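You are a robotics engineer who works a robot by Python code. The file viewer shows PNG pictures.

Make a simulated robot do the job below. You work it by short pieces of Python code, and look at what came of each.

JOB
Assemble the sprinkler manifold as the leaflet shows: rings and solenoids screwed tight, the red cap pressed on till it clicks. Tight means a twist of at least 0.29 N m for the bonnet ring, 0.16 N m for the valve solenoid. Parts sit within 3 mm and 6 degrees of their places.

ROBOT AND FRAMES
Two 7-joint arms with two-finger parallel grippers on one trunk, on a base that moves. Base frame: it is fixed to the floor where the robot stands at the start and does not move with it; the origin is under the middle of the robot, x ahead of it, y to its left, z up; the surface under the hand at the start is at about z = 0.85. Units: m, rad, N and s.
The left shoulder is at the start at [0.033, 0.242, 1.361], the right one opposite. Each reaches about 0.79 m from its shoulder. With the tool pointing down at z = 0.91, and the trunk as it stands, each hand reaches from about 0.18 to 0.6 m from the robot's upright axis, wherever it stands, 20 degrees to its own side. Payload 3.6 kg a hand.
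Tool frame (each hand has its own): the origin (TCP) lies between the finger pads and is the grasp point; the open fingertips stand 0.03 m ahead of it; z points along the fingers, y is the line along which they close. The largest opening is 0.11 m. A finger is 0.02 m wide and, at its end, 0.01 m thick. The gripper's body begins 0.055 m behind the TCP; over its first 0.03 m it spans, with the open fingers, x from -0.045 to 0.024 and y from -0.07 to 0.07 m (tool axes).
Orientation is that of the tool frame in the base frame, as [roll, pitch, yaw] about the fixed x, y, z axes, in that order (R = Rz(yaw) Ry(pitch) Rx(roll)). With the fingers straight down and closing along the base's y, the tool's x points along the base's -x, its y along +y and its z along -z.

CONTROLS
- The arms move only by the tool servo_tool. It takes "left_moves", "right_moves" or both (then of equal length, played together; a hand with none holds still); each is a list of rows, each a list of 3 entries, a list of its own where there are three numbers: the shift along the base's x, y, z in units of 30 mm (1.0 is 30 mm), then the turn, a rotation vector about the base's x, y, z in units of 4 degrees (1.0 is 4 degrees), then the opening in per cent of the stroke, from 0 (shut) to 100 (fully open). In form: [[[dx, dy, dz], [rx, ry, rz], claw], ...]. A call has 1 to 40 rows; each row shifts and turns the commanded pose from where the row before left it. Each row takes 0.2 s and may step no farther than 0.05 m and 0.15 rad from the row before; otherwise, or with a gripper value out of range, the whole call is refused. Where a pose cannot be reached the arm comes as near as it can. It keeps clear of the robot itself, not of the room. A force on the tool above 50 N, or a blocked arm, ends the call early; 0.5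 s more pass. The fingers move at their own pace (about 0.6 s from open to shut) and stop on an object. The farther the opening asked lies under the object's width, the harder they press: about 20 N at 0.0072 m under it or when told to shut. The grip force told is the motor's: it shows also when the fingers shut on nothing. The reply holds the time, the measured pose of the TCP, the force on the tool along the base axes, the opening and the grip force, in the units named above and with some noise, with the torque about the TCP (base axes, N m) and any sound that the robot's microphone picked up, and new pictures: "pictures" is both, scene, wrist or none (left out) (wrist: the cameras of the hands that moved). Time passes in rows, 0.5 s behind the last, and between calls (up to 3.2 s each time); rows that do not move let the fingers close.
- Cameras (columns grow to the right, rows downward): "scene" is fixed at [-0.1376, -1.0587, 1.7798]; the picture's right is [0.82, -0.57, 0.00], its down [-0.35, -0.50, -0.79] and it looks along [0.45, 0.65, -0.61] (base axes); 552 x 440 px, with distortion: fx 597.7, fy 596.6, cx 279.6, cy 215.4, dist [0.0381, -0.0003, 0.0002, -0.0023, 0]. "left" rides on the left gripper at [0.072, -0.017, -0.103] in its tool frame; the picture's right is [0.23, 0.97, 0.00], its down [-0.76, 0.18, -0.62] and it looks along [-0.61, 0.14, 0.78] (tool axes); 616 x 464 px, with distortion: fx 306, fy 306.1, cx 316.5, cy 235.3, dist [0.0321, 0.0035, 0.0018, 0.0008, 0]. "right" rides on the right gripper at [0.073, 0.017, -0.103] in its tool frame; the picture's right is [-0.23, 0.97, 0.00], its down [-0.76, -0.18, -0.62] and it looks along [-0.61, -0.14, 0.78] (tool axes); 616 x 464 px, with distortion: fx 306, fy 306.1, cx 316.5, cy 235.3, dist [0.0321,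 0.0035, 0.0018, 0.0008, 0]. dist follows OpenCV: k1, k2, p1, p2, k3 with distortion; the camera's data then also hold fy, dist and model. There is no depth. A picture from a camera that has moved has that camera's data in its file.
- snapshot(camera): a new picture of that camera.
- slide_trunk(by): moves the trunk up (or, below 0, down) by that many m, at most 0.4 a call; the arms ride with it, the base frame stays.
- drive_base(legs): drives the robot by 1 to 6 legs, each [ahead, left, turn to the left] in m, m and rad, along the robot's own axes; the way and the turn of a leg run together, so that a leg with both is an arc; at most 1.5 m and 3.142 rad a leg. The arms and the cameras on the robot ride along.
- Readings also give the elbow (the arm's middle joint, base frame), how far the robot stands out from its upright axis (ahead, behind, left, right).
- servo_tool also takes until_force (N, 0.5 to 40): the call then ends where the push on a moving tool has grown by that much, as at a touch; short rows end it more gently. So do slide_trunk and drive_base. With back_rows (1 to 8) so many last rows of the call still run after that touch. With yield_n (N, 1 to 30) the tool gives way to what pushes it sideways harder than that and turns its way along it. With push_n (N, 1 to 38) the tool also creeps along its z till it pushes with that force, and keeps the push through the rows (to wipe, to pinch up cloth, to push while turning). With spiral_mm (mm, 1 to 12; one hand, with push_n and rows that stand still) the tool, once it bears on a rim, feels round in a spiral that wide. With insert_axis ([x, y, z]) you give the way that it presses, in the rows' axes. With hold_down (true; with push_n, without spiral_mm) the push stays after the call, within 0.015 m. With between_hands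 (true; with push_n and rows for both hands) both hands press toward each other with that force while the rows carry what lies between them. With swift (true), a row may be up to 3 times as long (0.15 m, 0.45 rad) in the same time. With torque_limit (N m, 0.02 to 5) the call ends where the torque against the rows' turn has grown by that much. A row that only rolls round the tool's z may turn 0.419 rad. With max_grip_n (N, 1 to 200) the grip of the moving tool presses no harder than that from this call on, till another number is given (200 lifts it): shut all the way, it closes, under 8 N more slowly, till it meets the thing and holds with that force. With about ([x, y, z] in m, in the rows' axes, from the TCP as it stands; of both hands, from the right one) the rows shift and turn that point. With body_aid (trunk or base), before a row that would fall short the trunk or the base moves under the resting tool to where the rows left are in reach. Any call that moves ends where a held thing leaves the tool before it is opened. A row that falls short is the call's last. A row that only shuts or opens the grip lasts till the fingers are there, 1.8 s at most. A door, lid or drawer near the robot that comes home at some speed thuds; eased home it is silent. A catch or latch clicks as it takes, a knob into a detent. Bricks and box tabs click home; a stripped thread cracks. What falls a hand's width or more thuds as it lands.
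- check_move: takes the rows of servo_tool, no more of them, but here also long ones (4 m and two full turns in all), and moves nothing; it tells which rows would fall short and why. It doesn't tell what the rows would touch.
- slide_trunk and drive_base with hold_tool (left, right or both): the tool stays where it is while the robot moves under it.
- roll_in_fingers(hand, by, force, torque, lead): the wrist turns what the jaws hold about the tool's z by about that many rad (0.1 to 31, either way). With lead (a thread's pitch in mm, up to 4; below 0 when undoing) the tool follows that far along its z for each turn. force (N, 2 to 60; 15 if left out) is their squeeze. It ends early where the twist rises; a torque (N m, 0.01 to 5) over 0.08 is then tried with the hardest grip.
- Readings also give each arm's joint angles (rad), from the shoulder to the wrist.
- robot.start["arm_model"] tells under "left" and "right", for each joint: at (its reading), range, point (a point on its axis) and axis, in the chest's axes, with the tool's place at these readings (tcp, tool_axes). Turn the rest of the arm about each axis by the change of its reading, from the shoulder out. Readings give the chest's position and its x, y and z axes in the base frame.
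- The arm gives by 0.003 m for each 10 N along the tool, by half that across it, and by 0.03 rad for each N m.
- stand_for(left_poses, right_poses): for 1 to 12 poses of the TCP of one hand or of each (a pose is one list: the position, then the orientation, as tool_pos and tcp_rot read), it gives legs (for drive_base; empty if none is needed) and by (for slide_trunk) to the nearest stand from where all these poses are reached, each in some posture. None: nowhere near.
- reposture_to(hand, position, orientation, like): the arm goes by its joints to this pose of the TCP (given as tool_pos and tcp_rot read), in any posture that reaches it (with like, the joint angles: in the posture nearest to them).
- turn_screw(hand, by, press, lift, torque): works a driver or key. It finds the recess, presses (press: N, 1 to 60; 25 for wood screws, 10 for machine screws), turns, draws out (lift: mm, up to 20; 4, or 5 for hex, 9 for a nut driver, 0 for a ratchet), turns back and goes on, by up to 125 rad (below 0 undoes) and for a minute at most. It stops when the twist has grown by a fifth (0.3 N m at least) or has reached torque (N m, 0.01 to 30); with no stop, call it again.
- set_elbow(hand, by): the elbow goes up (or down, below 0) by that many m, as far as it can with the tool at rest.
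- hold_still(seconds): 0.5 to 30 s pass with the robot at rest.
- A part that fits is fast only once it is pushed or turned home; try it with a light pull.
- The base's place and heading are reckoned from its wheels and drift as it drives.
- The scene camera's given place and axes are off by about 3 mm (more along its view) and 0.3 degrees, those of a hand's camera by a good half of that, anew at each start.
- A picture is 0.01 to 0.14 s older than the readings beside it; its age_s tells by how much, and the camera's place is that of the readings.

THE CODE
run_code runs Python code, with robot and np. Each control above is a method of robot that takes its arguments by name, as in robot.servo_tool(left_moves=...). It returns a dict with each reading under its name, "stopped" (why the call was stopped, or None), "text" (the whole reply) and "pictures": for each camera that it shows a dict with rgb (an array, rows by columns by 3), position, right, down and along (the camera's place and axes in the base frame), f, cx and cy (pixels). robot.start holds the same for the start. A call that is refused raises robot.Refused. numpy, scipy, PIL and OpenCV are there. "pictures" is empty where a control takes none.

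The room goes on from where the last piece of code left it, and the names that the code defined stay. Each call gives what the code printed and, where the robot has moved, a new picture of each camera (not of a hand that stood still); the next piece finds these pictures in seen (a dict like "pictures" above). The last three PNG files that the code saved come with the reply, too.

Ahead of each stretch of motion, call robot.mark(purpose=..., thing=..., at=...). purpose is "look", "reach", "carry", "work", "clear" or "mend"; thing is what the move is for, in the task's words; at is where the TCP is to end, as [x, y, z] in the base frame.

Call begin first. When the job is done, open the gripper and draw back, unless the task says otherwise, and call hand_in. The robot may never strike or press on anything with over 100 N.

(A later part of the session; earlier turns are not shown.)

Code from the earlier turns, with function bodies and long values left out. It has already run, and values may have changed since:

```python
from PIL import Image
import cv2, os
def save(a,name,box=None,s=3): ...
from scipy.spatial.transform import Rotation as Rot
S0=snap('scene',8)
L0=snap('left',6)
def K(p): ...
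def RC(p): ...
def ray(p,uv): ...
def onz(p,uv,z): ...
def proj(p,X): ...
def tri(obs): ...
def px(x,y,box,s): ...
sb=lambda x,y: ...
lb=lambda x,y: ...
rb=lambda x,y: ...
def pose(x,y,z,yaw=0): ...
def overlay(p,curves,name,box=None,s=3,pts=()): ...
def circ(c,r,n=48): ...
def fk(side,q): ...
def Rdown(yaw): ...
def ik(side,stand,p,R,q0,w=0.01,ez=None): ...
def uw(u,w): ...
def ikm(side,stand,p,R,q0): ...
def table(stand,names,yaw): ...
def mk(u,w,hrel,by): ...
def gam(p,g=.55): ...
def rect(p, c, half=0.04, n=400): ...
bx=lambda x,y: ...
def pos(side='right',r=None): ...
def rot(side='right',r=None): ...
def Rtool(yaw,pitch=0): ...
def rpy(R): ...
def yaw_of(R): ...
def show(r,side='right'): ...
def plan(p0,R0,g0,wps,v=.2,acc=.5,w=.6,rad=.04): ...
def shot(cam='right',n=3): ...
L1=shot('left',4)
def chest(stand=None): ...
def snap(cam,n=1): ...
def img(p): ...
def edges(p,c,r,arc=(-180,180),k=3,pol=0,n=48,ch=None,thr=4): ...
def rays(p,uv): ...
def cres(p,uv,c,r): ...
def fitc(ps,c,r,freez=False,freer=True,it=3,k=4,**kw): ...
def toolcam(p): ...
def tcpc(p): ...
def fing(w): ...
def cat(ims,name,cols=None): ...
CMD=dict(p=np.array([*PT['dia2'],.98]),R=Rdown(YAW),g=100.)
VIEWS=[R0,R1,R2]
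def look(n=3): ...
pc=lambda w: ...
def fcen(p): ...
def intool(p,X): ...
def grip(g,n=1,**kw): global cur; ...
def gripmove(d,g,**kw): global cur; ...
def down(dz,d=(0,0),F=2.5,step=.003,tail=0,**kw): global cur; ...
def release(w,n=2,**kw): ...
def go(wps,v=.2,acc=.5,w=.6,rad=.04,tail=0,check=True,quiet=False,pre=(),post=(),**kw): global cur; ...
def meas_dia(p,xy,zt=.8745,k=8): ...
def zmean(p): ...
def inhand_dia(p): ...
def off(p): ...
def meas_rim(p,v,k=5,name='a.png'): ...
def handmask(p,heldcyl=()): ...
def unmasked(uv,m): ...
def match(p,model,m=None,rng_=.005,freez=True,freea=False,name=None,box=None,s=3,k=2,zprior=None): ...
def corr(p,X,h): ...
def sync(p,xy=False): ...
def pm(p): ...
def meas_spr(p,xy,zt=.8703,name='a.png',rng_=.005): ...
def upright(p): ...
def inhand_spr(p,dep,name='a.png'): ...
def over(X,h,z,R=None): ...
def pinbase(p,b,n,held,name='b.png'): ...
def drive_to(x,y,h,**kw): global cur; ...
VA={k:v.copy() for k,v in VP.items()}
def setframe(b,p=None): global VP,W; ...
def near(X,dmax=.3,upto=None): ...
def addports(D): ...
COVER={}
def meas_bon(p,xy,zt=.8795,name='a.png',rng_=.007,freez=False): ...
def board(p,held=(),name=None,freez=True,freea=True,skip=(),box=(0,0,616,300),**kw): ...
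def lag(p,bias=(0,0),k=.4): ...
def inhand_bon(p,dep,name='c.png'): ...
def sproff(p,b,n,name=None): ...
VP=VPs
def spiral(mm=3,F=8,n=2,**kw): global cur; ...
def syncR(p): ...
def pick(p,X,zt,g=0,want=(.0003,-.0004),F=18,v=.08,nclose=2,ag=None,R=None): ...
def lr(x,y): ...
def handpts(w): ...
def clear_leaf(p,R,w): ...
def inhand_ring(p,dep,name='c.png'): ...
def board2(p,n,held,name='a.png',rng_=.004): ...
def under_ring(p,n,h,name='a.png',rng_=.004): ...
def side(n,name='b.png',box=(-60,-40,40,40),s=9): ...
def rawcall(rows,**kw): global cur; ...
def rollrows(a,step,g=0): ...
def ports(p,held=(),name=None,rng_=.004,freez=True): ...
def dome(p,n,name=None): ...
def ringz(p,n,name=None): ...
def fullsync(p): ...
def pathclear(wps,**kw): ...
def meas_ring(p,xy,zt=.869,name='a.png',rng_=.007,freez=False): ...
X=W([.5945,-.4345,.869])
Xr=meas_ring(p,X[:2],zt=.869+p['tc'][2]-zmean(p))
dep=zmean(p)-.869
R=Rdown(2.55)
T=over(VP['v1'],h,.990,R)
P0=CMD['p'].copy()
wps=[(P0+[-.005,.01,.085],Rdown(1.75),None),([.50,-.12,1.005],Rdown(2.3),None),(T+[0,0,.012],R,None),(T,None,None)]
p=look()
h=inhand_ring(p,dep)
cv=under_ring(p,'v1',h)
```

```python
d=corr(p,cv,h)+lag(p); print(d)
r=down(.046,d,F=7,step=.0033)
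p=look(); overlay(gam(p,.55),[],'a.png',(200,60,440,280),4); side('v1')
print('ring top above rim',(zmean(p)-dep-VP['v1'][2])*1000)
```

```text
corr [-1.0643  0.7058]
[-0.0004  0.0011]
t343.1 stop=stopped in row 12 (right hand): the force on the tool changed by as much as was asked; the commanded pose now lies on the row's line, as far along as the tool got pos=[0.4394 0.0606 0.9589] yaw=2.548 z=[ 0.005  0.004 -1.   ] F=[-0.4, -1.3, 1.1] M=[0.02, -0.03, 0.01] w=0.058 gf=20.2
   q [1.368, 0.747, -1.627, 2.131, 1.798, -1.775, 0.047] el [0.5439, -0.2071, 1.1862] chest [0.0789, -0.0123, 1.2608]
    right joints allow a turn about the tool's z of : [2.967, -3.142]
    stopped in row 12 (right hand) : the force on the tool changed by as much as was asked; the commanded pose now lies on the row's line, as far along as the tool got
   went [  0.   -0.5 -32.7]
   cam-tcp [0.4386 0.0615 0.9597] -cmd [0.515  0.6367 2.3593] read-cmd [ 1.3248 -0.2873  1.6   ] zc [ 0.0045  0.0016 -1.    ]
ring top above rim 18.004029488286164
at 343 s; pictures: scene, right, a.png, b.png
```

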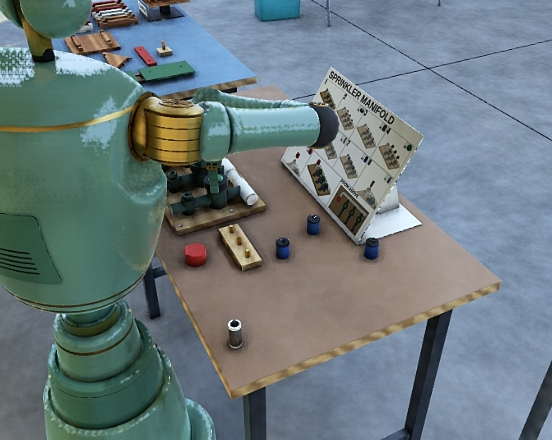

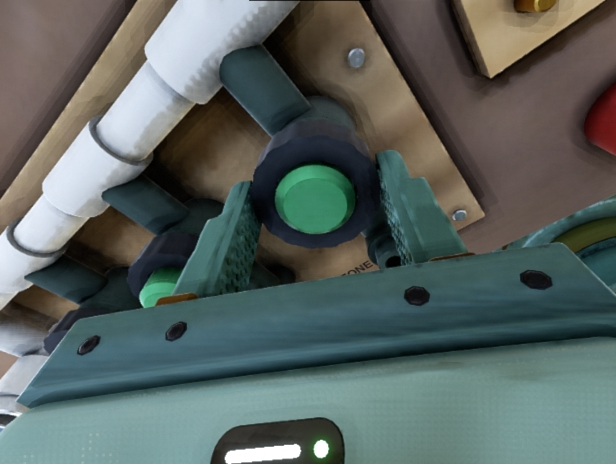

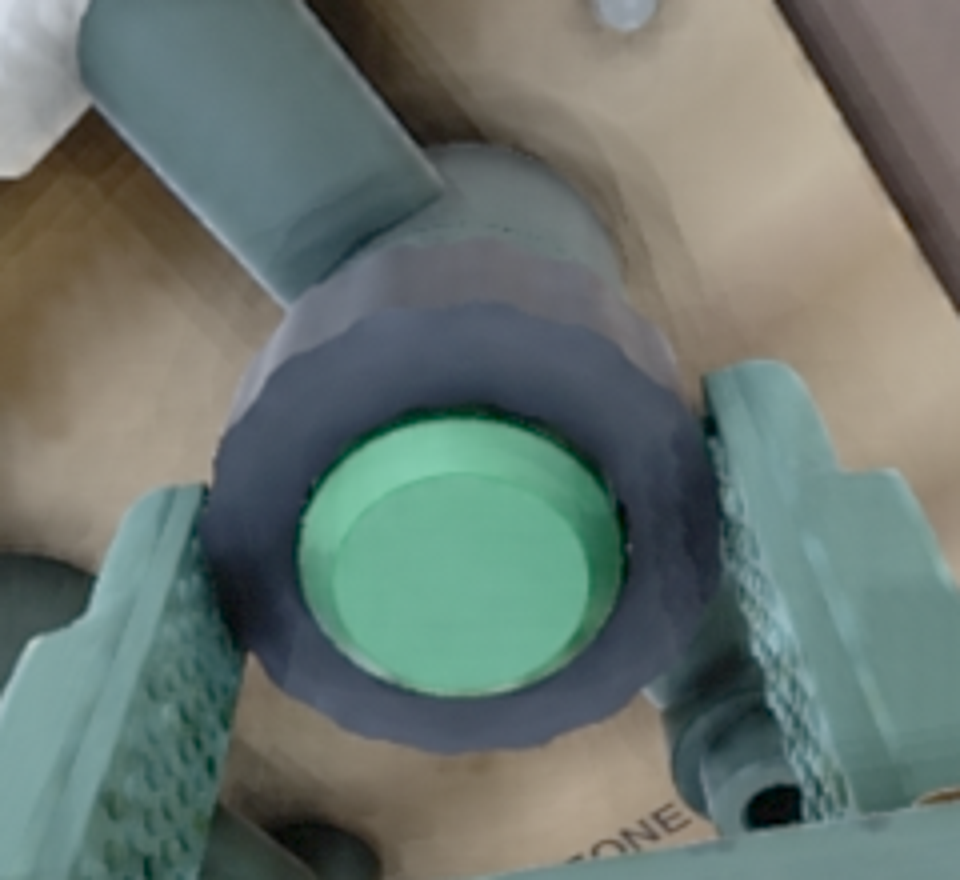

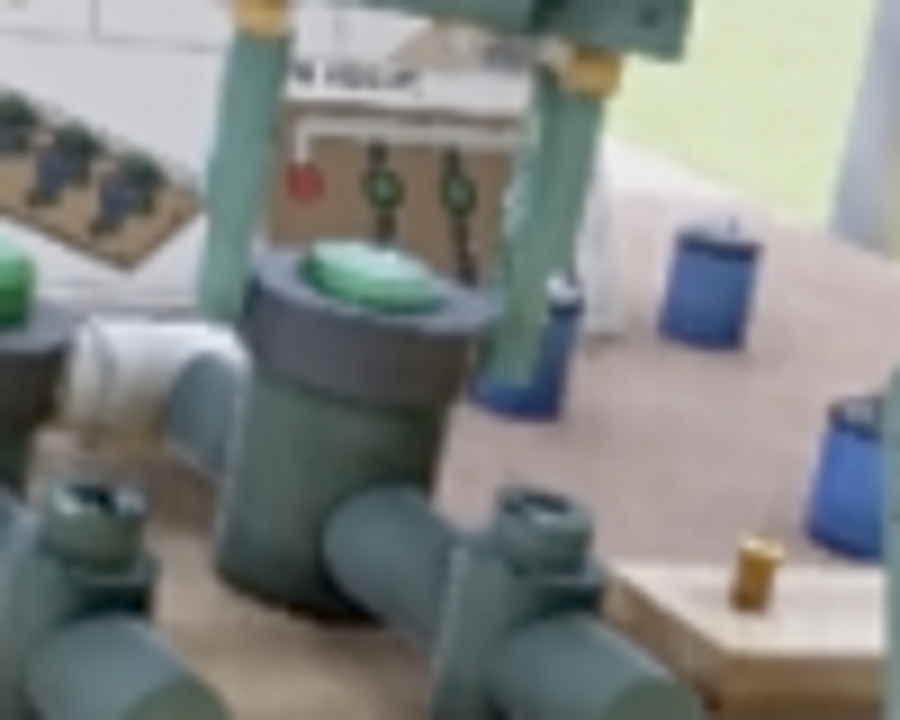

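```python
robot.mark(purpose='work',thing='screw the bonnet ring tight on the near valve',at=[float(pos()[0]),float(pos()[1]),0.95])
r=rawcall(rollrows(2.75,.24),push_n=6,torque_limit=.25)
CMD['p']=pos().copy()
p=look(); overlay(gam(p,.55),[],'a.png',(200,60,440,280),4); side('v1')
print('ring top above rim',(zmean(p)-dep-VP['v1'][2])*1000)
v=VP['v1']+[0,0,p['tc'][2]-zmean(p)+.0235]
C=match(p,[(v,.0139,(-180,180),0)],handmask(p),freez=False,rng_=.003); print(intool(p,C[0]))
```

```text
t345.9 stop=None pos=[0.4404 0.0603 0.9581] yaw=-0.200 z=[ 0.001 -0.005 -1.   ] F=[2.8, -1.5, 3.3] M=[-0.06, 0.01, 0.06] w=0.058 gf=19.7
   q [1.548, 0.723, -1.834, 2.119, 1.792, -1.593, 2.747] el [0.5479, -0.192, 1.226] chest [0.0792, -0.0122, 1.2608]
    right joints allow a turn about the tool's z of : [0.175, -5.934]
   went [ 1.  -0.3 -0.8] yaw 2.5475926535897933 -> -0.19959265358979308
   cam-tcp [0.4416 0.0597 0.9582] -cmd [ 1.2061 -0.5916  0.1223] read-cmd [0. 0. 0.] zc [ 0.0005 -0.006  -1.    ]
ring top above rim 16.885522349820103
   match shift [0.6614 0.2537 0.    ] ang 0.0 res [(72, 0.09)] mad 0.135
[ 0.001  -0.0003  0.0092]
at 346 s; pictures: scene, right, a.png, b.png
```

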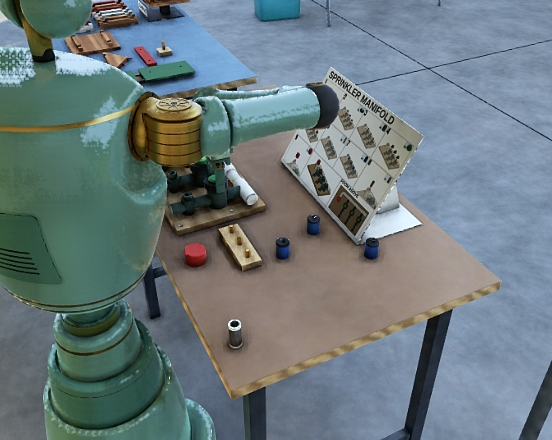

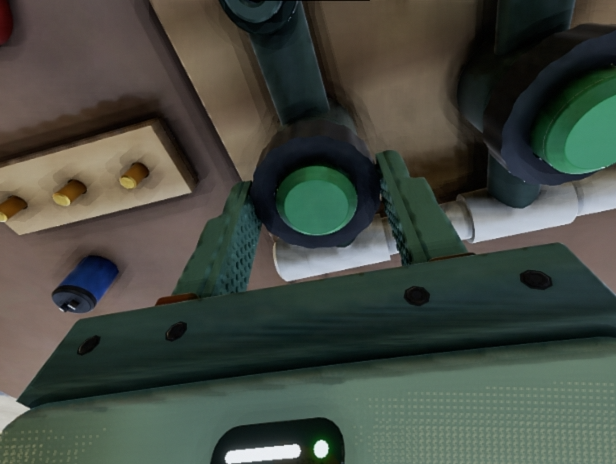

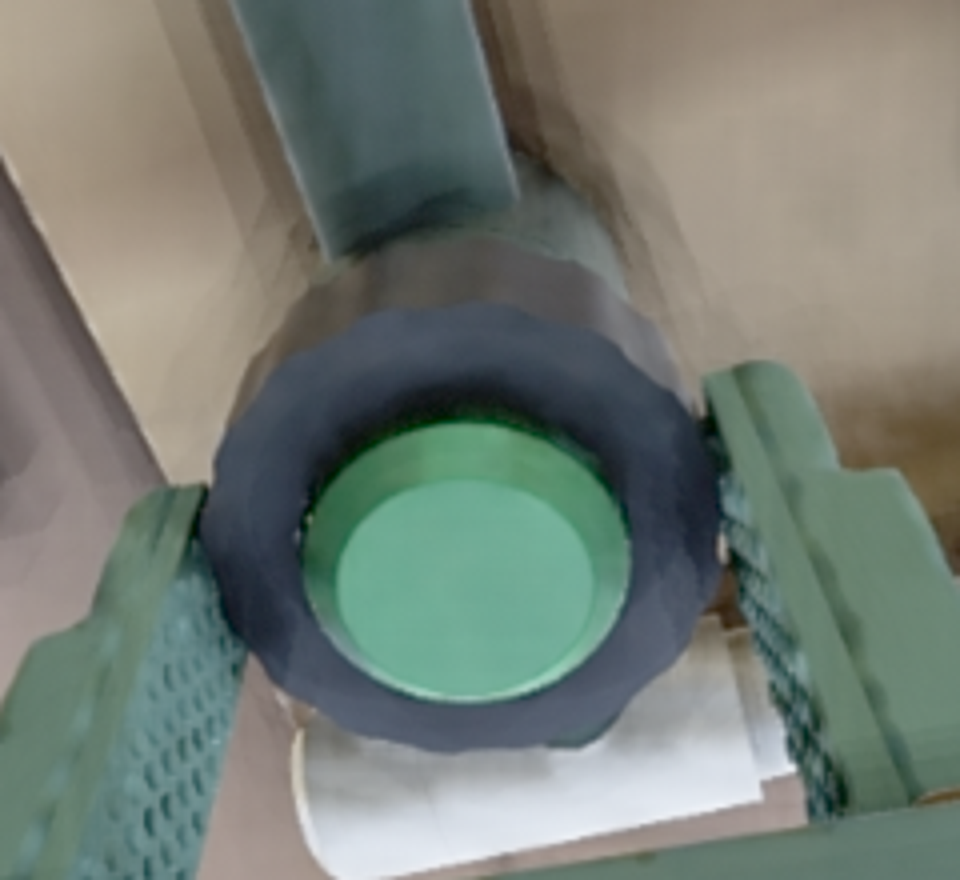

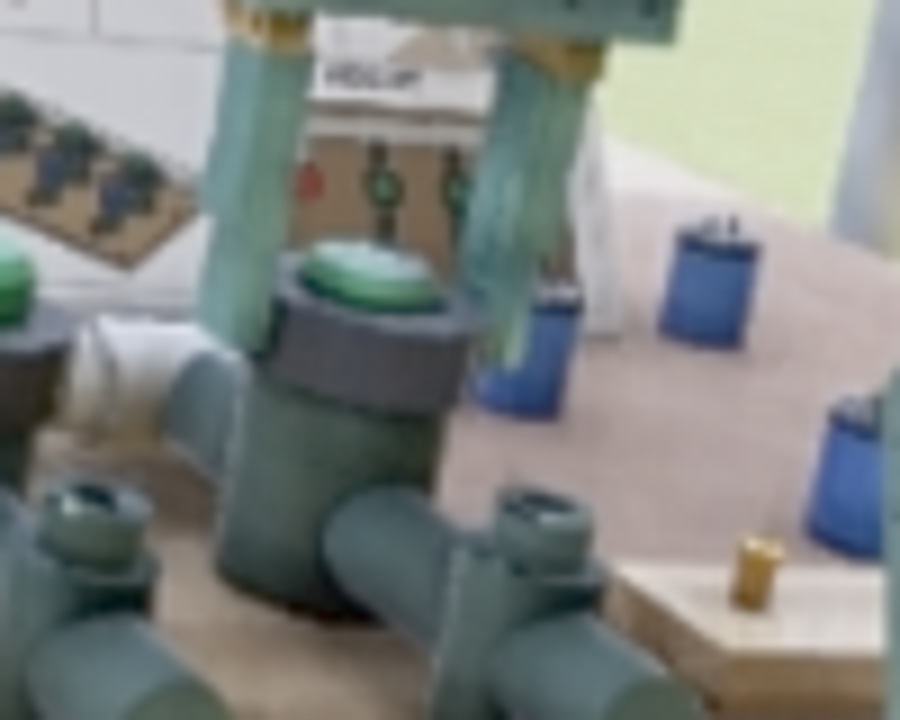

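```python
r=robot.roll_in_fingers(hand='right',by=22,force=15,torque=0.42,lead=3); cur=r; show(r); print(r['text'][-120:])
CMD['p']=pos().copy()
p=look(); overlay(gam(p,.55),[],'a.png',(200,60,440,280),4); side('v1')
print('ring top above rim',(zmean(p)-dep-VP['v1'][2])*1000, intool(p,VP['v1']))
```

```text
t423.6 stop=the twist at the wrist rose to the torque asked for pos=[0.4408 0.0601 0.9494] yaw=2.998 z=[-0.002 -0.002 -1.   ] F=[0.1, 0.1, 0.3] M=[0.0, 0.02, 0.0] w=0.0735 gf=0.1
   q [1.452, 0.735, -1.754, 2.108, 1.768, -1.651, -0.443] el [0.5463, -0.2023, 1.2032] chest [0.079, -0.012, 1.2609]
    fingers rolled : 16.441
    strokes : 9
    right_mean force : [-0.19, -0.25, 0.24]
 [0.0715, 0.0532, 0.996]]
fingers rolled: 16.441
strokes: 9
stopped: the twist at the wrist rose to the torque asked for
   cam-tcp [0.4402 0.0602 0.9488] -cmd [-0.588   0.1041 -0.5799] read-cmd [0. 0. 0.] zc [-0.0017 -0.0036 -1.    ]
ring top above rim 7.834434451614358 [-0.0001  0.0009  0.0233]
at 424 s; pictures: scene, right, a.png, b.png
```

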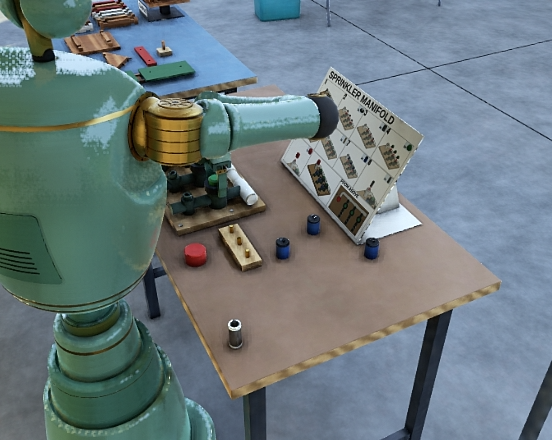

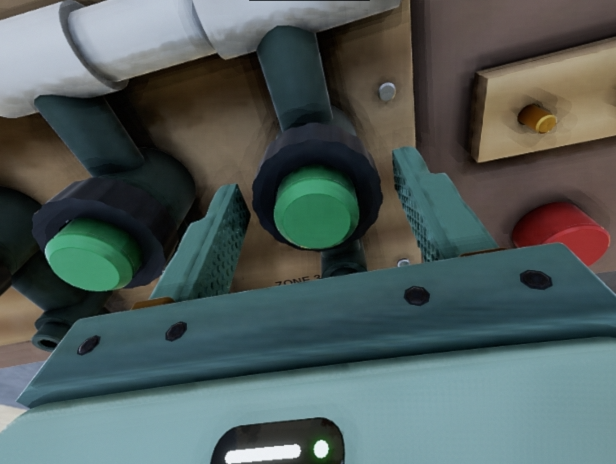

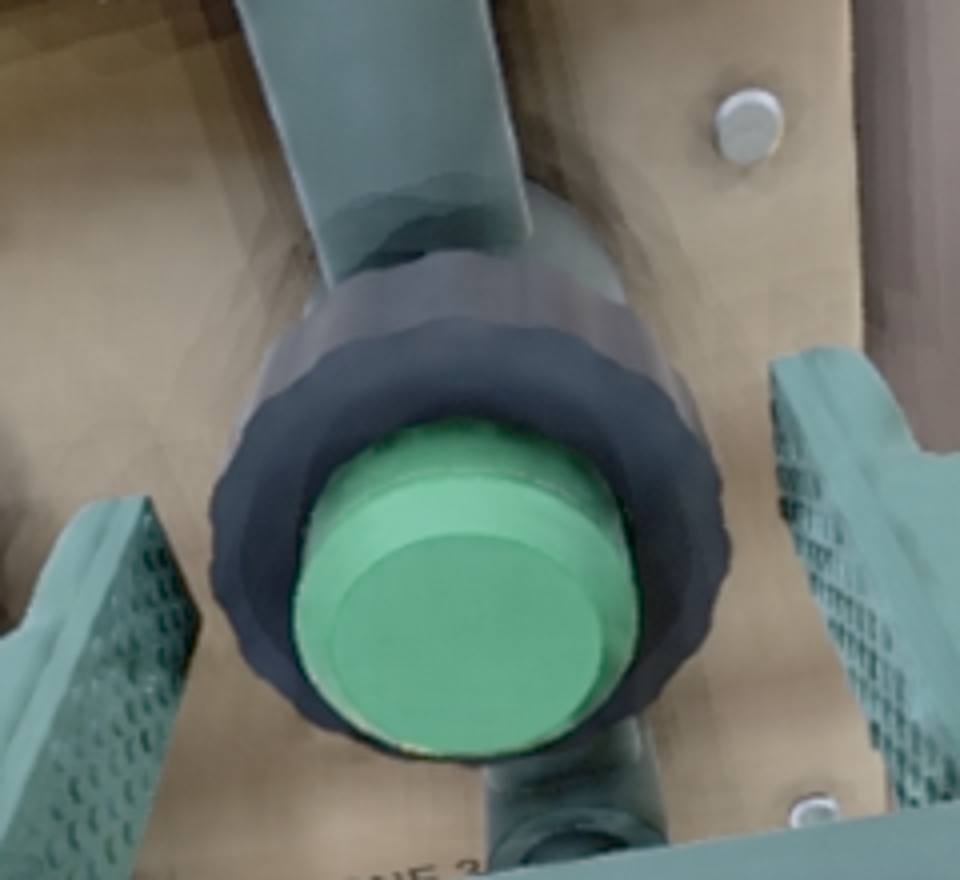

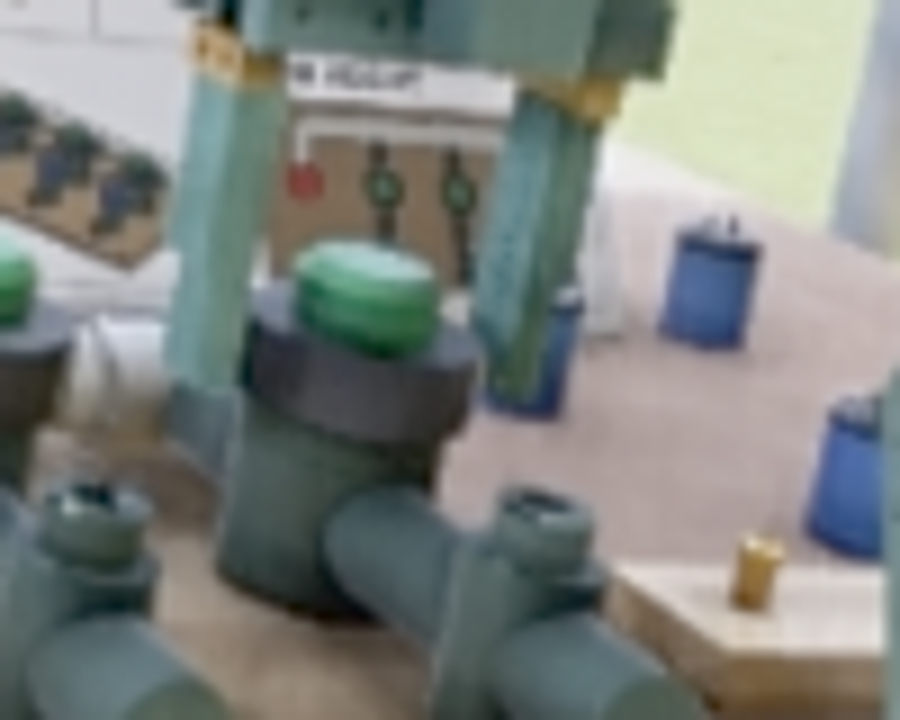

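```python
fullsync(p); CMD['g']=pc(.073); COVER['v1']='ring'
PA={'pl1':[.412,-.064,.886],'pl2':[.403,-.114,.886],'pl3':[.394,-.164,.886],'sol1':[.475,-.188,.893],'sol2':[.589,-.155,.893],'sol3':[.646,-.306,.893],'fil':[.245,-.353,.905],'cap':[.298,-.086,.88],'in':[.486,.385,.95]}
def reach(T,yw):
    P0=CMD['p']; wps=[(P0+[0,0,.05],None,None),([T[0],T[1],1.0],Rdown(yw),None),(T,None,None)]
    rows=plan(P0,CMD['R'],CMD['g'],wps,v=.24,w=.7); return robot.check_move(right_moves=rows)['text'][:330]
for k in ('pl1','pl2','pl3','sol1','sol2','sol3'):
    X=W(PA[k]); X[2]=.902 if k[0]=='p' else .89
    for yw in (1.5,2.5): print(k,yw,reach(X,yw))
for k in ('p1','p2','p3'):
    X=VP[k].copy(); X[2]=.953
    for yw in (1.5,2.5): print(k,yw,reach(X,yw))
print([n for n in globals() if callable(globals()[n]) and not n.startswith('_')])
```

```text
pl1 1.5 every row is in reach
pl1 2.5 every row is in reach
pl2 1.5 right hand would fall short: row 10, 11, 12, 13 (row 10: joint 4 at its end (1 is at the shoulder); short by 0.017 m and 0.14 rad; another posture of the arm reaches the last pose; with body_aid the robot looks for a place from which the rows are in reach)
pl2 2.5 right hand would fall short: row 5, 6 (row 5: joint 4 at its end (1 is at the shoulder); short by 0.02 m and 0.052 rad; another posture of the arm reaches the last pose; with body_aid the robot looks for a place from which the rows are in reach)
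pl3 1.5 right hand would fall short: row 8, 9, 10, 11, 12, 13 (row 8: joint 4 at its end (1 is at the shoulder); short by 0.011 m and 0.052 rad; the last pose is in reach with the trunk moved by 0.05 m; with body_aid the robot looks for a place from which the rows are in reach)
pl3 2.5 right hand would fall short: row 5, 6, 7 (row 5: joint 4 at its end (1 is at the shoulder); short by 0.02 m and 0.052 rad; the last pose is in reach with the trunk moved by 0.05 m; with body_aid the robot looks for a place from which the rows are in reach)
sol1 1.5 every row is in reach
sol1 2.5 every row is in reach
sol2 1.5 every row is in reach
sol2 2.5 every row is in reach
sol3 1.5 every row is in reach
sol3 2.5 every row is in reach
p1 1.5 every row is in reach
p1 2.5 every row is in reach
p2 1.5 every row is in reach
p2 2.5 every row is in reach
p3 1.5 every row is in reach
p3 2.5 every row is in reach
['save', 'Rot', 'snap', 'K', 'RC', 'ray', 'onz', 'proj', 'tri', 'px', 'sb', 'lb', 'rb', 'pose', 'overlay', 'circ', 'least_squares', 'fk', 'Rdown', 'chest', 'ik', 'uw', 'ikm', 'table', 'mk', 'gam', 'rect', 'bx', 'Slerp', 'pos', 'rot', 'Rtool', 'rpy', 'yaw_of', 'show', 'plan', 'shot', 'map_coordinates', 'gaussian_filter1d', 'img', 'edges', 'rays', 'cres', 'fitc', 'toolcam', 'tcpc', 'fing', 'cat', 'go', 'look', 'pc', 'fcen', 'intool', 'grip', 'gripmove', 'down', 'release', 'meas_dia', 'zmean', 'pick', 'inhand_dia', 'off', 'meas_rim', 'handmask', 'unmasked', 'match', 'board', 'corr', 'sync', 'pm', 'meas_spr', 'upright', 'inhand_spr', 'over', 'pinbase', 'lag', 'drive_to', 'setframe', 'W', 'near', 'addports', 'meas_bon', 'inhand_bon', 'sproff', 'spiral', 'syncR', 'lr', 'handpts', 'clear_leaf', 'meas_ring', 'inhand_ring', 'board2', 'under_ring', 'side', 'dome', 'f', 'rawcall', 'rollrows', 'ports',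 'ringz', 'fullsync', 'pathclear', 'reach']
at 424 s; pictures: scene
```

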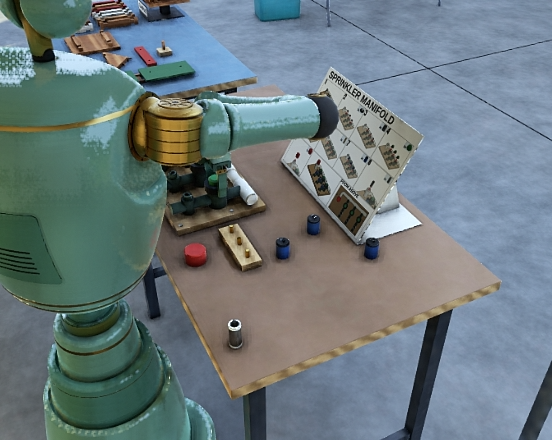

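```python
print(len(VIEWS)); print([ (i,np.round(q['tcp'],3).tolist(),round(yaw_of(q['R']),2)) for i,q in enumerate(VIEWS)])
```

```text
71
[(0, [0.308, -0.36, 1.239], 0.0), (1, [0.376, -0.224, 1.14], 0.0), (2, [0.439, -0.249, 0.978], 0.14), (3, [0.443, -0.251, 0.923], 0.14), (4, [0.399, -0.29, 0.918], 0.14), (5, [0.399, -0.29, 0.918], 0.14), (6, [0.373, -0.311, 0.9], 0.14), (7, [0.373, -0.312, 0.899], 0.14), (8, [0.433, -0.004, 0.999], 0.14), (9, [0.438, 0.056, 0.971], 0.14), (10, [0.44, 0.055, 0.966], 0.14), (11, [0.439, 0.054, 0.96], 0.14), (12, [0.439, 0.056, 0.956], 0.14), (13, [0.513, -0.128, 0.926], 0.14), (14, [0.517, -0.126, 0.898], 0.14), (15, [0.453, 0.164, 0.975], 0.14), (16, [0.456, 0.164, 0.956], 0.14), (17, [0.543, -0.337, 0.926], 0.14), (18, [0.543, -0.337, 0.926], 0.14), (19, [0.545, -0.34, 0.901], 0.14), (20, [0.47, 0.272, 0.973], 0.14), (21, [0.471, 0.275, 0.956], 0.14), (22, [0.544, -0.266, 0.924], 0.14), (23, [0.542, -0.268, 0.891], 0.14), (24, [0.468, 0.274, 0.978], 0.14), (25, [0.469, 0.272, 0.957], 0.14), (26, [0.328, -0.275, 0.923], 0.14), (27, [0.33, -0.273, 0.892], 0.14), (28, [0.459, 0.166, 0.976], 0.14), (29, [0.458, 0.165, 0.958], 0.14), (30, [0.454, 0.08, 1.02], 0.14), (31, [0.398, 0.152, 1.02], 0.78), (32, [0.791, -0.443, 0.924], -0.35), (33, [0.796, -0.445, 0.891], -0.35), (34, [0.434, 0.06, 0.98], 0.14), (35, [0.434, 0.059, 0.961], 0.14), (36, [0.609, 0.091, 0.93], 0.65), (37, [0.614, 0.089, 0.894], 0.65), (38, [0.468, 0.278, 0.986], 0.65), (39, [0.466, 0.278, 0.978], 0.65), (40, [0.468, 0.278, 0.979], 0.65), (41, [0.466, 0.276, 0.964], 0.67), (42, [0.726, -0.442, 0.934], -0.09), (43, [0.727, -0.442, 0.892], -0.11), (44, [0.454, 0.169, 0.986], 0.64), (45, [0.453, 0.169, 0.962], 0.64), (46, [0.348, -0.379, 0.924], -0.01), (47, [0.35, -0.379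, 0.894], -0.01), (48, [0.438, 0.059, 0.986], 0.65), (49, [0.441, 0.06, 0.963], 0.65), (50, [0.605, -0.045, 0.924], 0.3), (51, [0.604, -0.042, 0.885], 0.3), (52, [0.468, 0.276, 0.991], 0.9), (53, [0.466, 0.278, 0.96], 0.9), (54, [0.466, 0.278, 0.96], 0.9), (55, [0.465, 0.28, 0.959], -0.55), (56, [0.469, 0.279, 0.956], 1.05), (57, [0.468, 0.28, 0.951], 2.75), (58, [0.467, 0.28, 0.95], 2.77), (59, [0.77, -0.354, 0.922], 1.45), (60, [0.772, -0.356, 0.887], 1.45), (61, [0.455, 0.167, 0.99], 2.7), (62, [0.455, 0.169, 0.961], 2.7), (63, [0.451, 0.17, 0.961], -0.19), (64, [0.452, 0.17, 0.949], 3.06), (65, [0.597, -0.43, 0.924], 1.7), (66, [0.602, -0.43, 0.884], 1.7), (67, [0.439, 0.061, 0.992], 2.55), (68, [0.439, 0.061, 0.959], 2.55), (69, [0.44, 0.06, 0.958], -0.2), (70, [0.441, 0.06, 0.949], 3.0)]
at 424 s; pictures: none, as the robot has not moved
```

```python
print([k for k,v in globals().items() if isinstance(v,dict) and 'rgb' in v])
ims=[]
for i in (69,70,67,68):
    q=VIEWS[i]; X=W(PA['pl1']); u,v=proj(q,X)[0]
    if 20<u<600 and 0<v<400: ims.append(overlay(gam(q,.7),[],None,(int(u)-40,int(v)-40,int(u)+40,int(v)+40),6))
cat(ims,'a.png',2)
L=shot('left',6); overlay(gam(L,.9),[],None,None,2).rotate(180).save('b.png')
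import os; print(sorted(f for f in os.listdir('.') if f.endswith('png')))
```

```text
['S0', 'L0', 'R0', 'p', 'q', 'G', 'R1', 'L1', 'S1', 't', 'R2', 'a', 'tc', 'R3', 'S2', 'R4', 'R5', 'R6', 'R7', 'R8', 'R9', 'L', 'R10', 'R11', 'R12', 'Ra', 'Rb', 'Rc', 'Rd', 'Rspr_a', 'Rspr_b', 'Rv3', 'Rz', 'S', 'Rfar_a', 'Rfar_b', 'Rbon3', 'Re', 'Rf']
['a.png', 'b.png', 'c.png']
at 424 s; pictures: a.png, b.png
```

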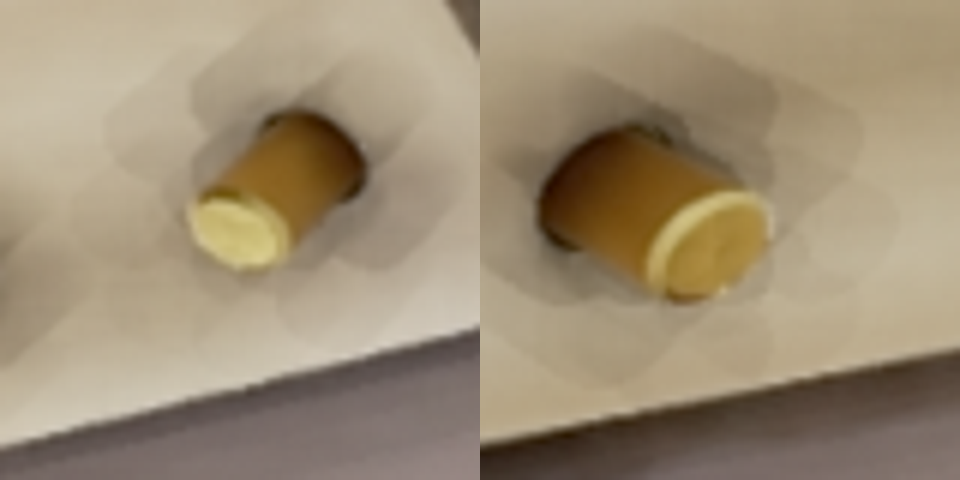

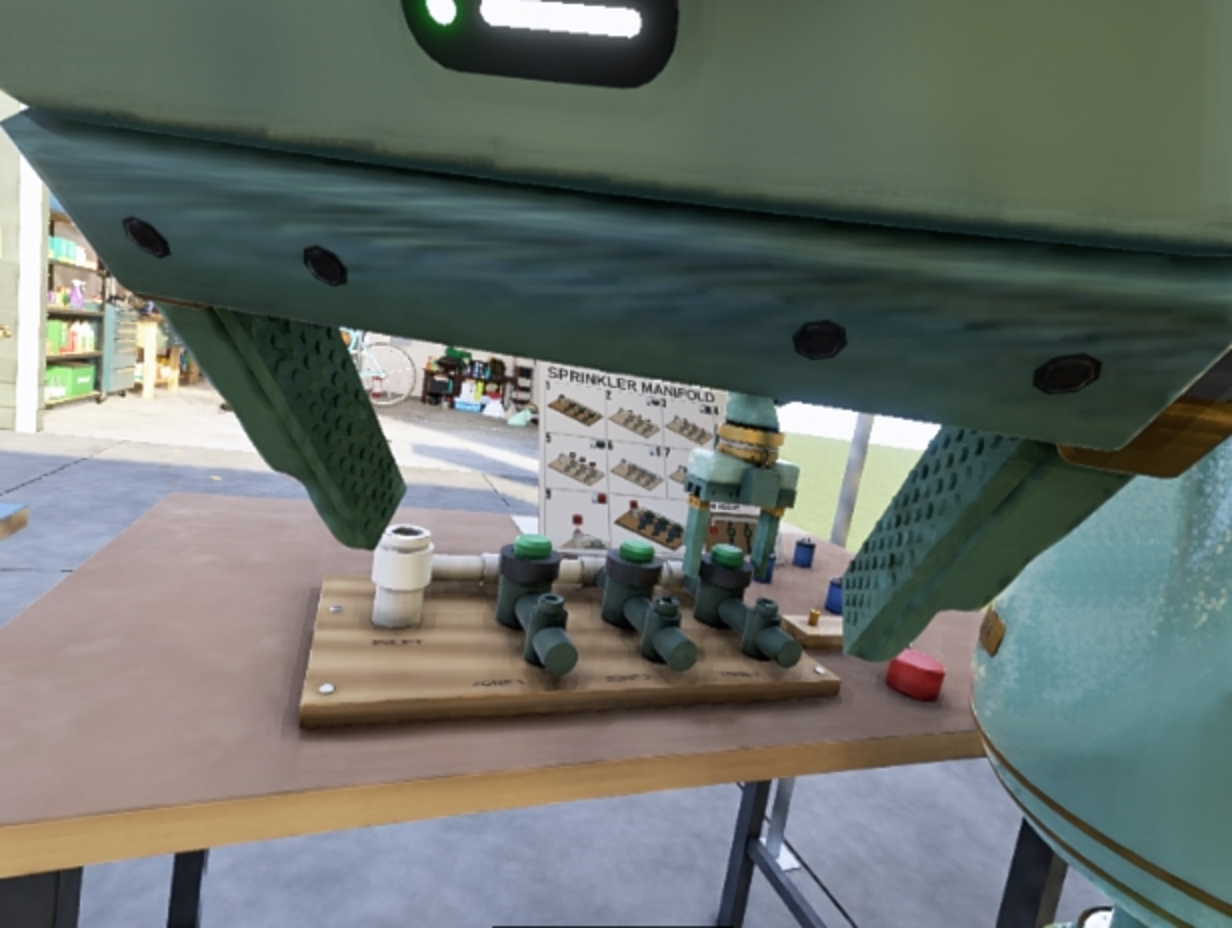

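```python
A_=np.array([.703,.159,.851]);B_=np.array([.643,-.262,.851]);up=np.array([.784,-.285,1.116])-B_
def leafrect(q,fr=lambda x:x,a=(0,1),b=(0,1),n=1200):
    m=int(n*(b[1]-b[0])*.30/((a[1]-a[0])*.425)); s,t=np.meshgrid(np.linspace(*a,n),np.linspace(b[1],b[0],m))
    P=fr(A_)+s.reshape(-1,1)*(fr(B_)-fr(A_))+t.reshape(-1,1)*up
    uv=proj(q,P).astype(np.float32).reshape(m,n,2); return Image.fromarray(cv2.remap(q['rgb'],uv[...,0],uv[...,1],cv2.INTER_CUBIC))
mid_=(A_+B_)/2+up*.45
for k,q in [(k,v) for k,v in globals().items() if isinstance(v,dict) and 'rgb' in v and 'along' in v]+list(enumerate(VIEWS)):
    c=(mid_-q['position'])@RC(q); u=proj(q,mid_)[0]
    if c[2]>0 and 0<u[0]<616 and 0<u[1]<330: print(k,np.round(np.linalg.norm(c),2),u.round())
leafrect(L1).save('a.png'); leafrect(S0).save('b.png')
```

```text
S0 1.55 [339. 154.]
L0 0.46 [229. 268.]
R0 0.68 [533. 291.]
G 0.46 [229. 268.]
R1 0.53 [479. 327.]
L1 0.83 [358. 230.]
S1 1.55 [339. 154.]
S2 1.55 [339. 154.]
L 0.99 [281. 226.]
S 1.55 [339. 154.]
0 0.68 [533. 291.]
1 0.53 [479. 327.]
at 424 s; pictures: a.png, b.png
```

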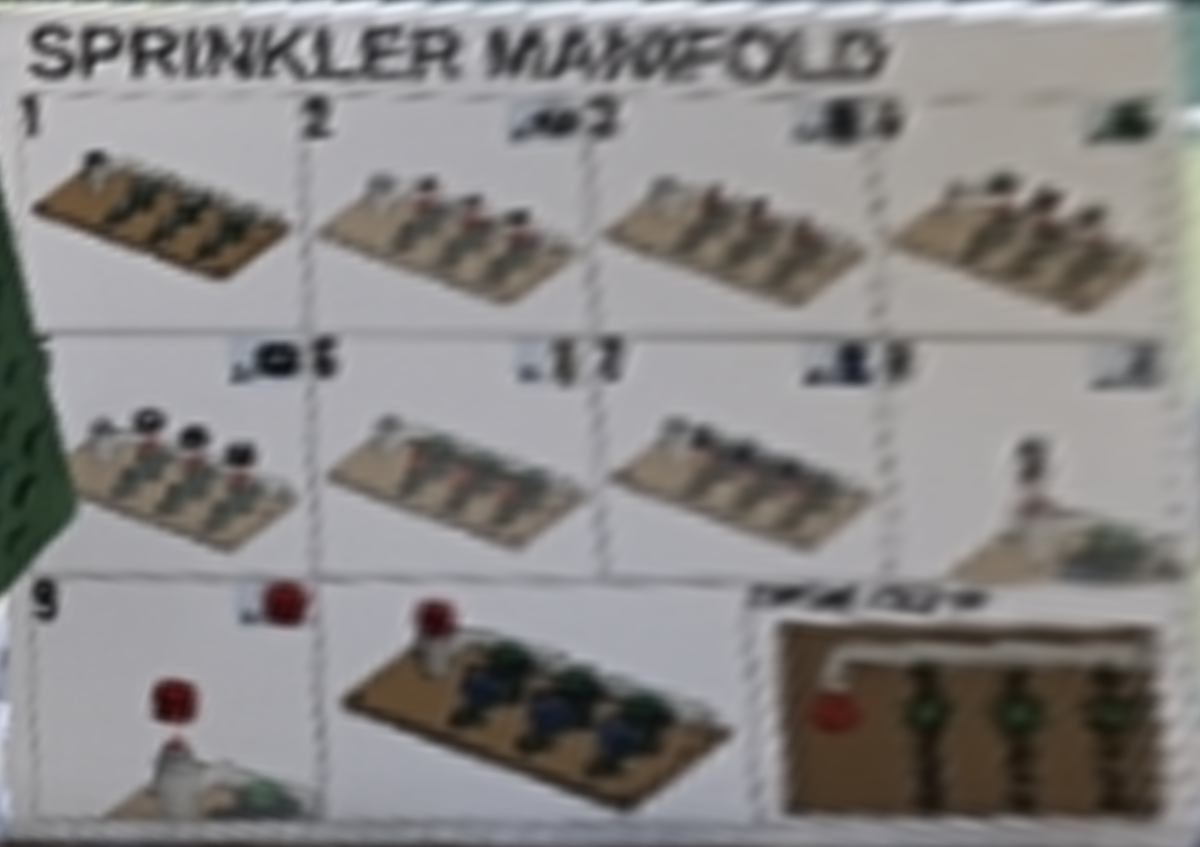

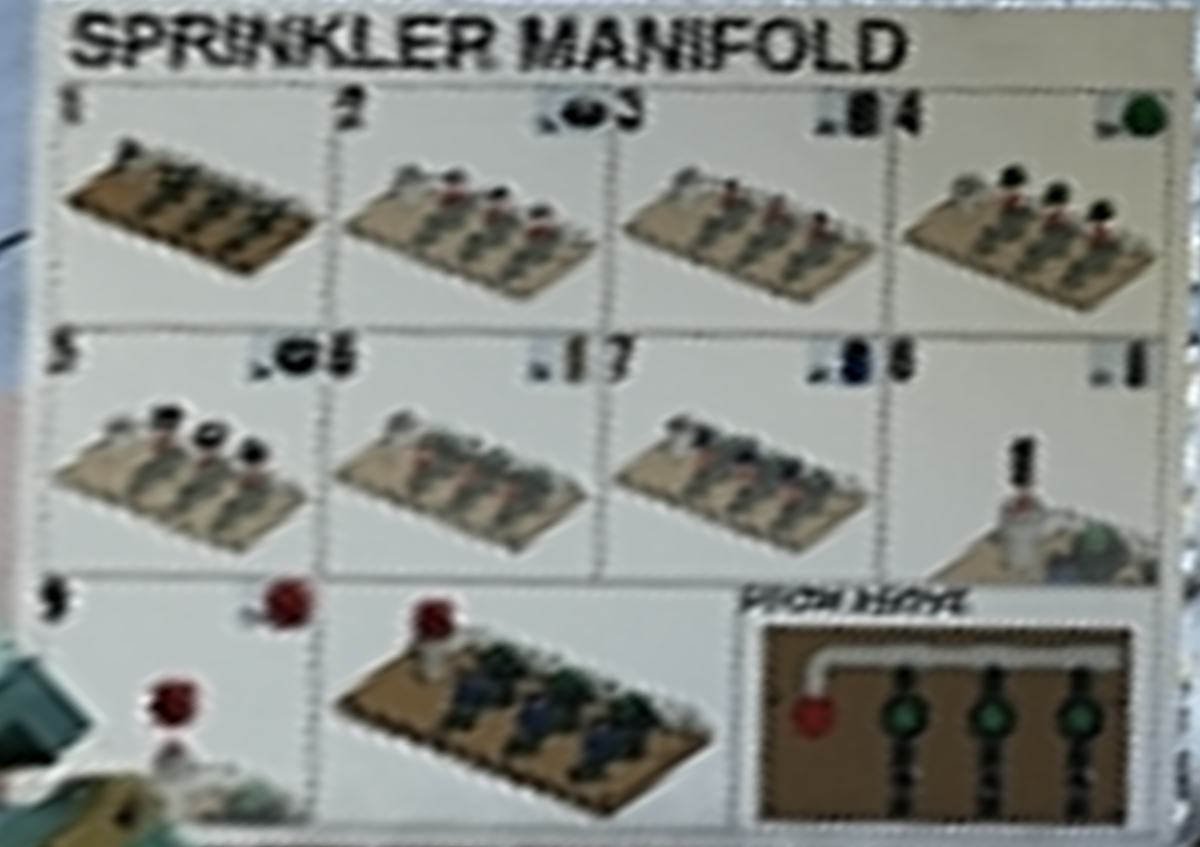

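```python
leafrect(L0,a=(.2,1.02),b=(0,.65)).save('a.png')
ims=[]
for k in ('fil','sol1','sol2','cap','in'):
    n=0
    ids=sorted(range(len(VIEWS)),key=lambda i:np.linalg.norm(VIEWS[i]['position']-np.array(PA[k])))
    for i in ids:
        q=VIEWS[i]; X=np.array(PA[k]) if i<=30 else W(PA[k]); X=X-[0,0,.015]; c=(X-q['position'])@RC(q); u,v=proj(q,X)[0]
        if c[2]>0 and 30<u<585 and 30<v<330 and not handmask(q)[int(v),int(u)]:
            ims.append(overlay(gam(q,.7),[],None,(int(u)-50,int(v)-50,int(u)+50,int(v)+50),3)); print(k,i,np.linalg.norm(c).round(3)); n+=1
            if n==4: break
    while n<4: ims.append(Image.new('RGB',(300,300))); n+=1
cat(ims,'b.png',4)
```

```text
sol1 14 0.145
sol1 13 0.171
sol1 3 0.191
sol1 2 0.237
sol2 51 0.162
sol2 50 0.19
sol2 22 0.217
sol2 8 0.357
in 21 0.187
in 25 0.189
in 58 0.199
in 57 0.2
at 424 s; pictures: a.png, b.png
```

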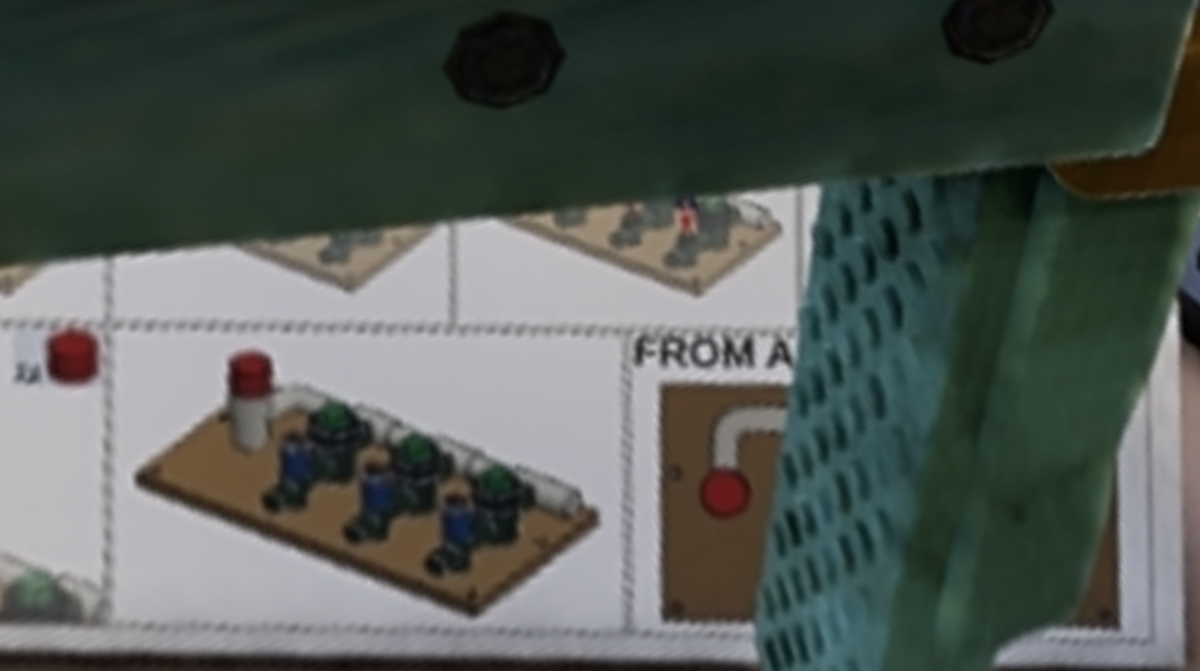

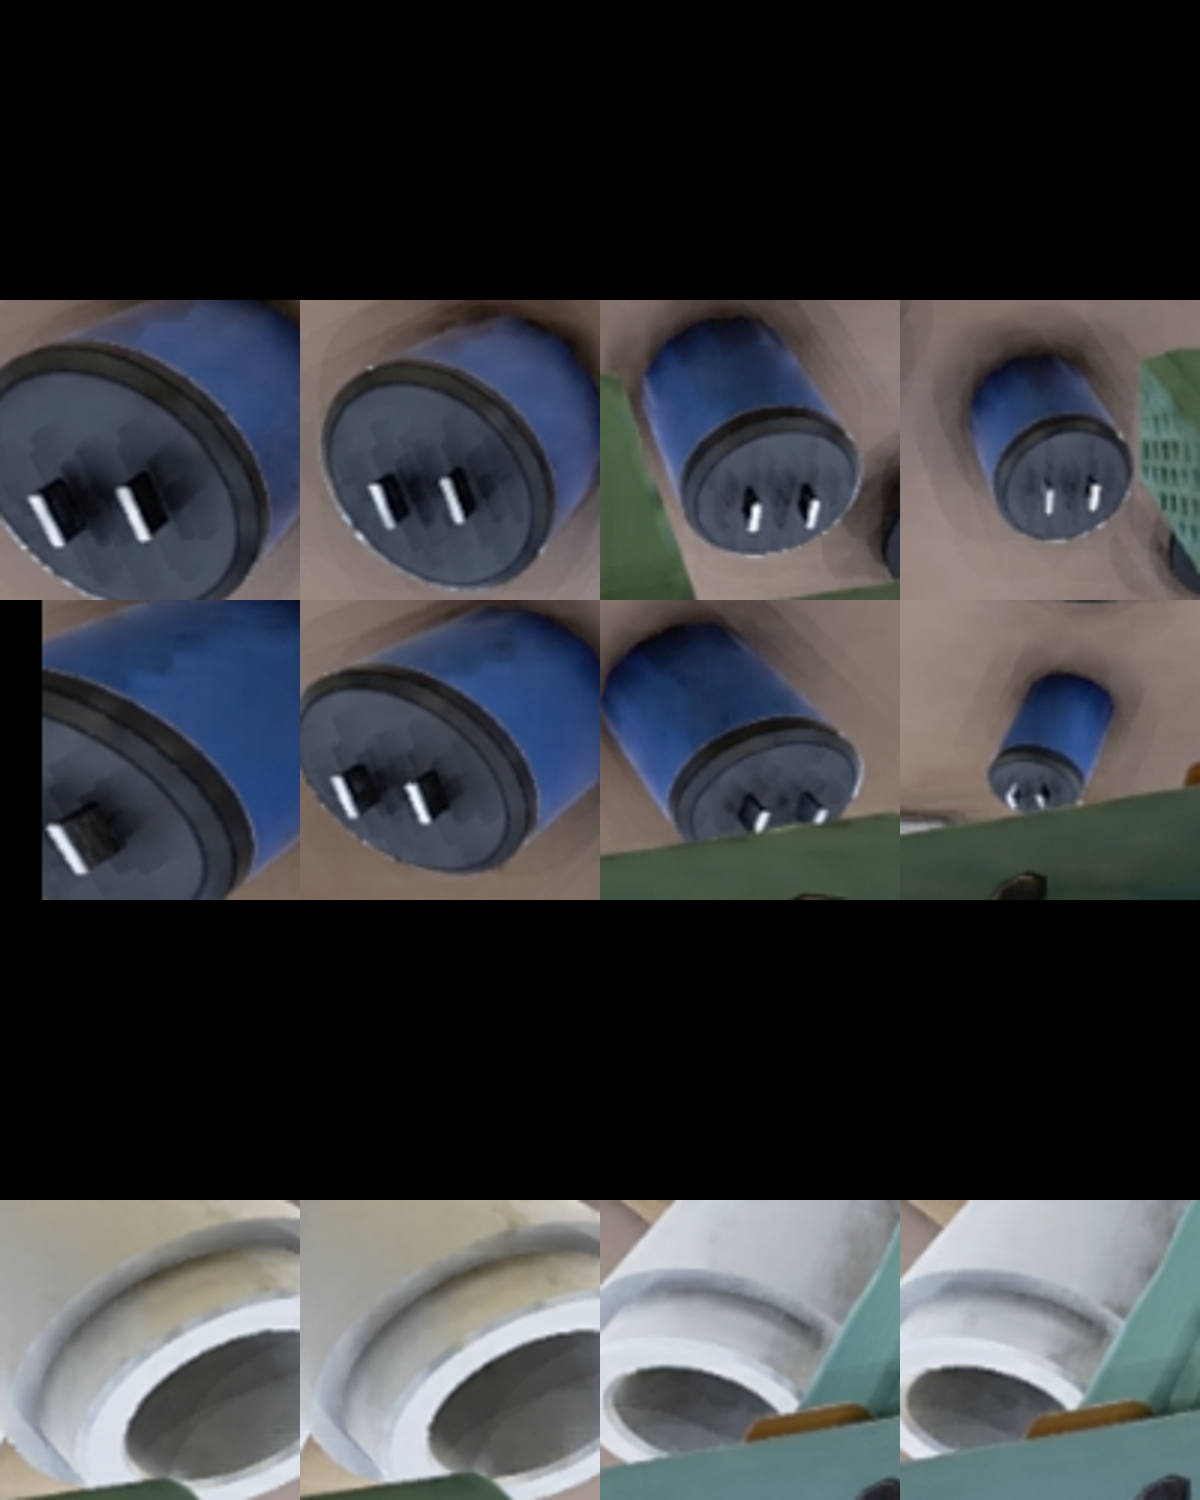

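```python
def crop(q,X,hw=30,s=10,curves=(),g=.75,pts=()):
    u,v=proj(q,X)[0]; b=(int(u)-hw,int(v)-hw,int(u)+hw,int(v)+hw); return overlay(gam(q,g),list(curves),None,b,s,pts),b
# top-face centres read off the two close views
def fromcrop(q,X,xy,hw,s):
    u,v=proj(q,X)[0]; return [int(u)-hw+(xy[0]+.5)/s-.5,int(v)-hw+(xy[1]+.5)/s-.5]
X=W(PA['pl1'])
o=[(pm(VIEWS[69]),fromcrop(VIEWS[69],X,(234,233),40,6)),(pm(VIEWS[70]),fromcrop(VIEWS[70],X,(716-480,250),40,6))]
print(tri(o))
for k in ('pl1','pl2','pl3'):
    for fr,rng in ((lambda x:np.array(x),range(0,31)),(W,range(31,71))):
        X=fr(PA[k]); print(k,[i for i in near(X,.26) if i in rng])
```

```text
(array([ 0.4109, -0.0616,  0.8838]), [array([ 0.6, -0.2]), array([0.8, 0.1])])
pl1 [8, 9, 10, 11, 12]
pl1 [34, 35, 69, 70]
pl2 [8]
pl2 []
pl3 []
pl3 []
at 424 s; pictures: none, as the robot has not moved
```

```python
Xp=np.array([.4109,-.0616,.8838])
ims=[]
for i in (69,70):
    q=pm(VIEWS[i]); ims.append(crop(q,Xp-[0,0,.007],32,9,[circ(Xp,.0042),(circ(Xp-[0,0,.0008],.005),'red'),(circ([Xp[0],Xp[1],.8705],.005),'red'),(circ([Xp[0],Xp[1],.8705],.006),'cyan')])[0])
XpA=VA['v2']+Rot.from_euler('z',-.0078).apply(Xp-VP['v2']); print(XpA)
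for i in (9,12):
    q=pm(VIEWS[i]); ims.append(crop(q,XpA-[0,0,.007],32,9,[circ(XpA,.0042),(circ(XpA-[0,0,.0008],.005),'red'),(circ([XpA[0],XpA[1],.8705],.005),'red'),(circ([XpA[0],XpA[1],.8705],.006),'cyan')])[0])
cat(ims,'a.png',2)
```

```text
[ 0.4105 -0.0654  0.8838]
at 424 s; pictures: a.png
```

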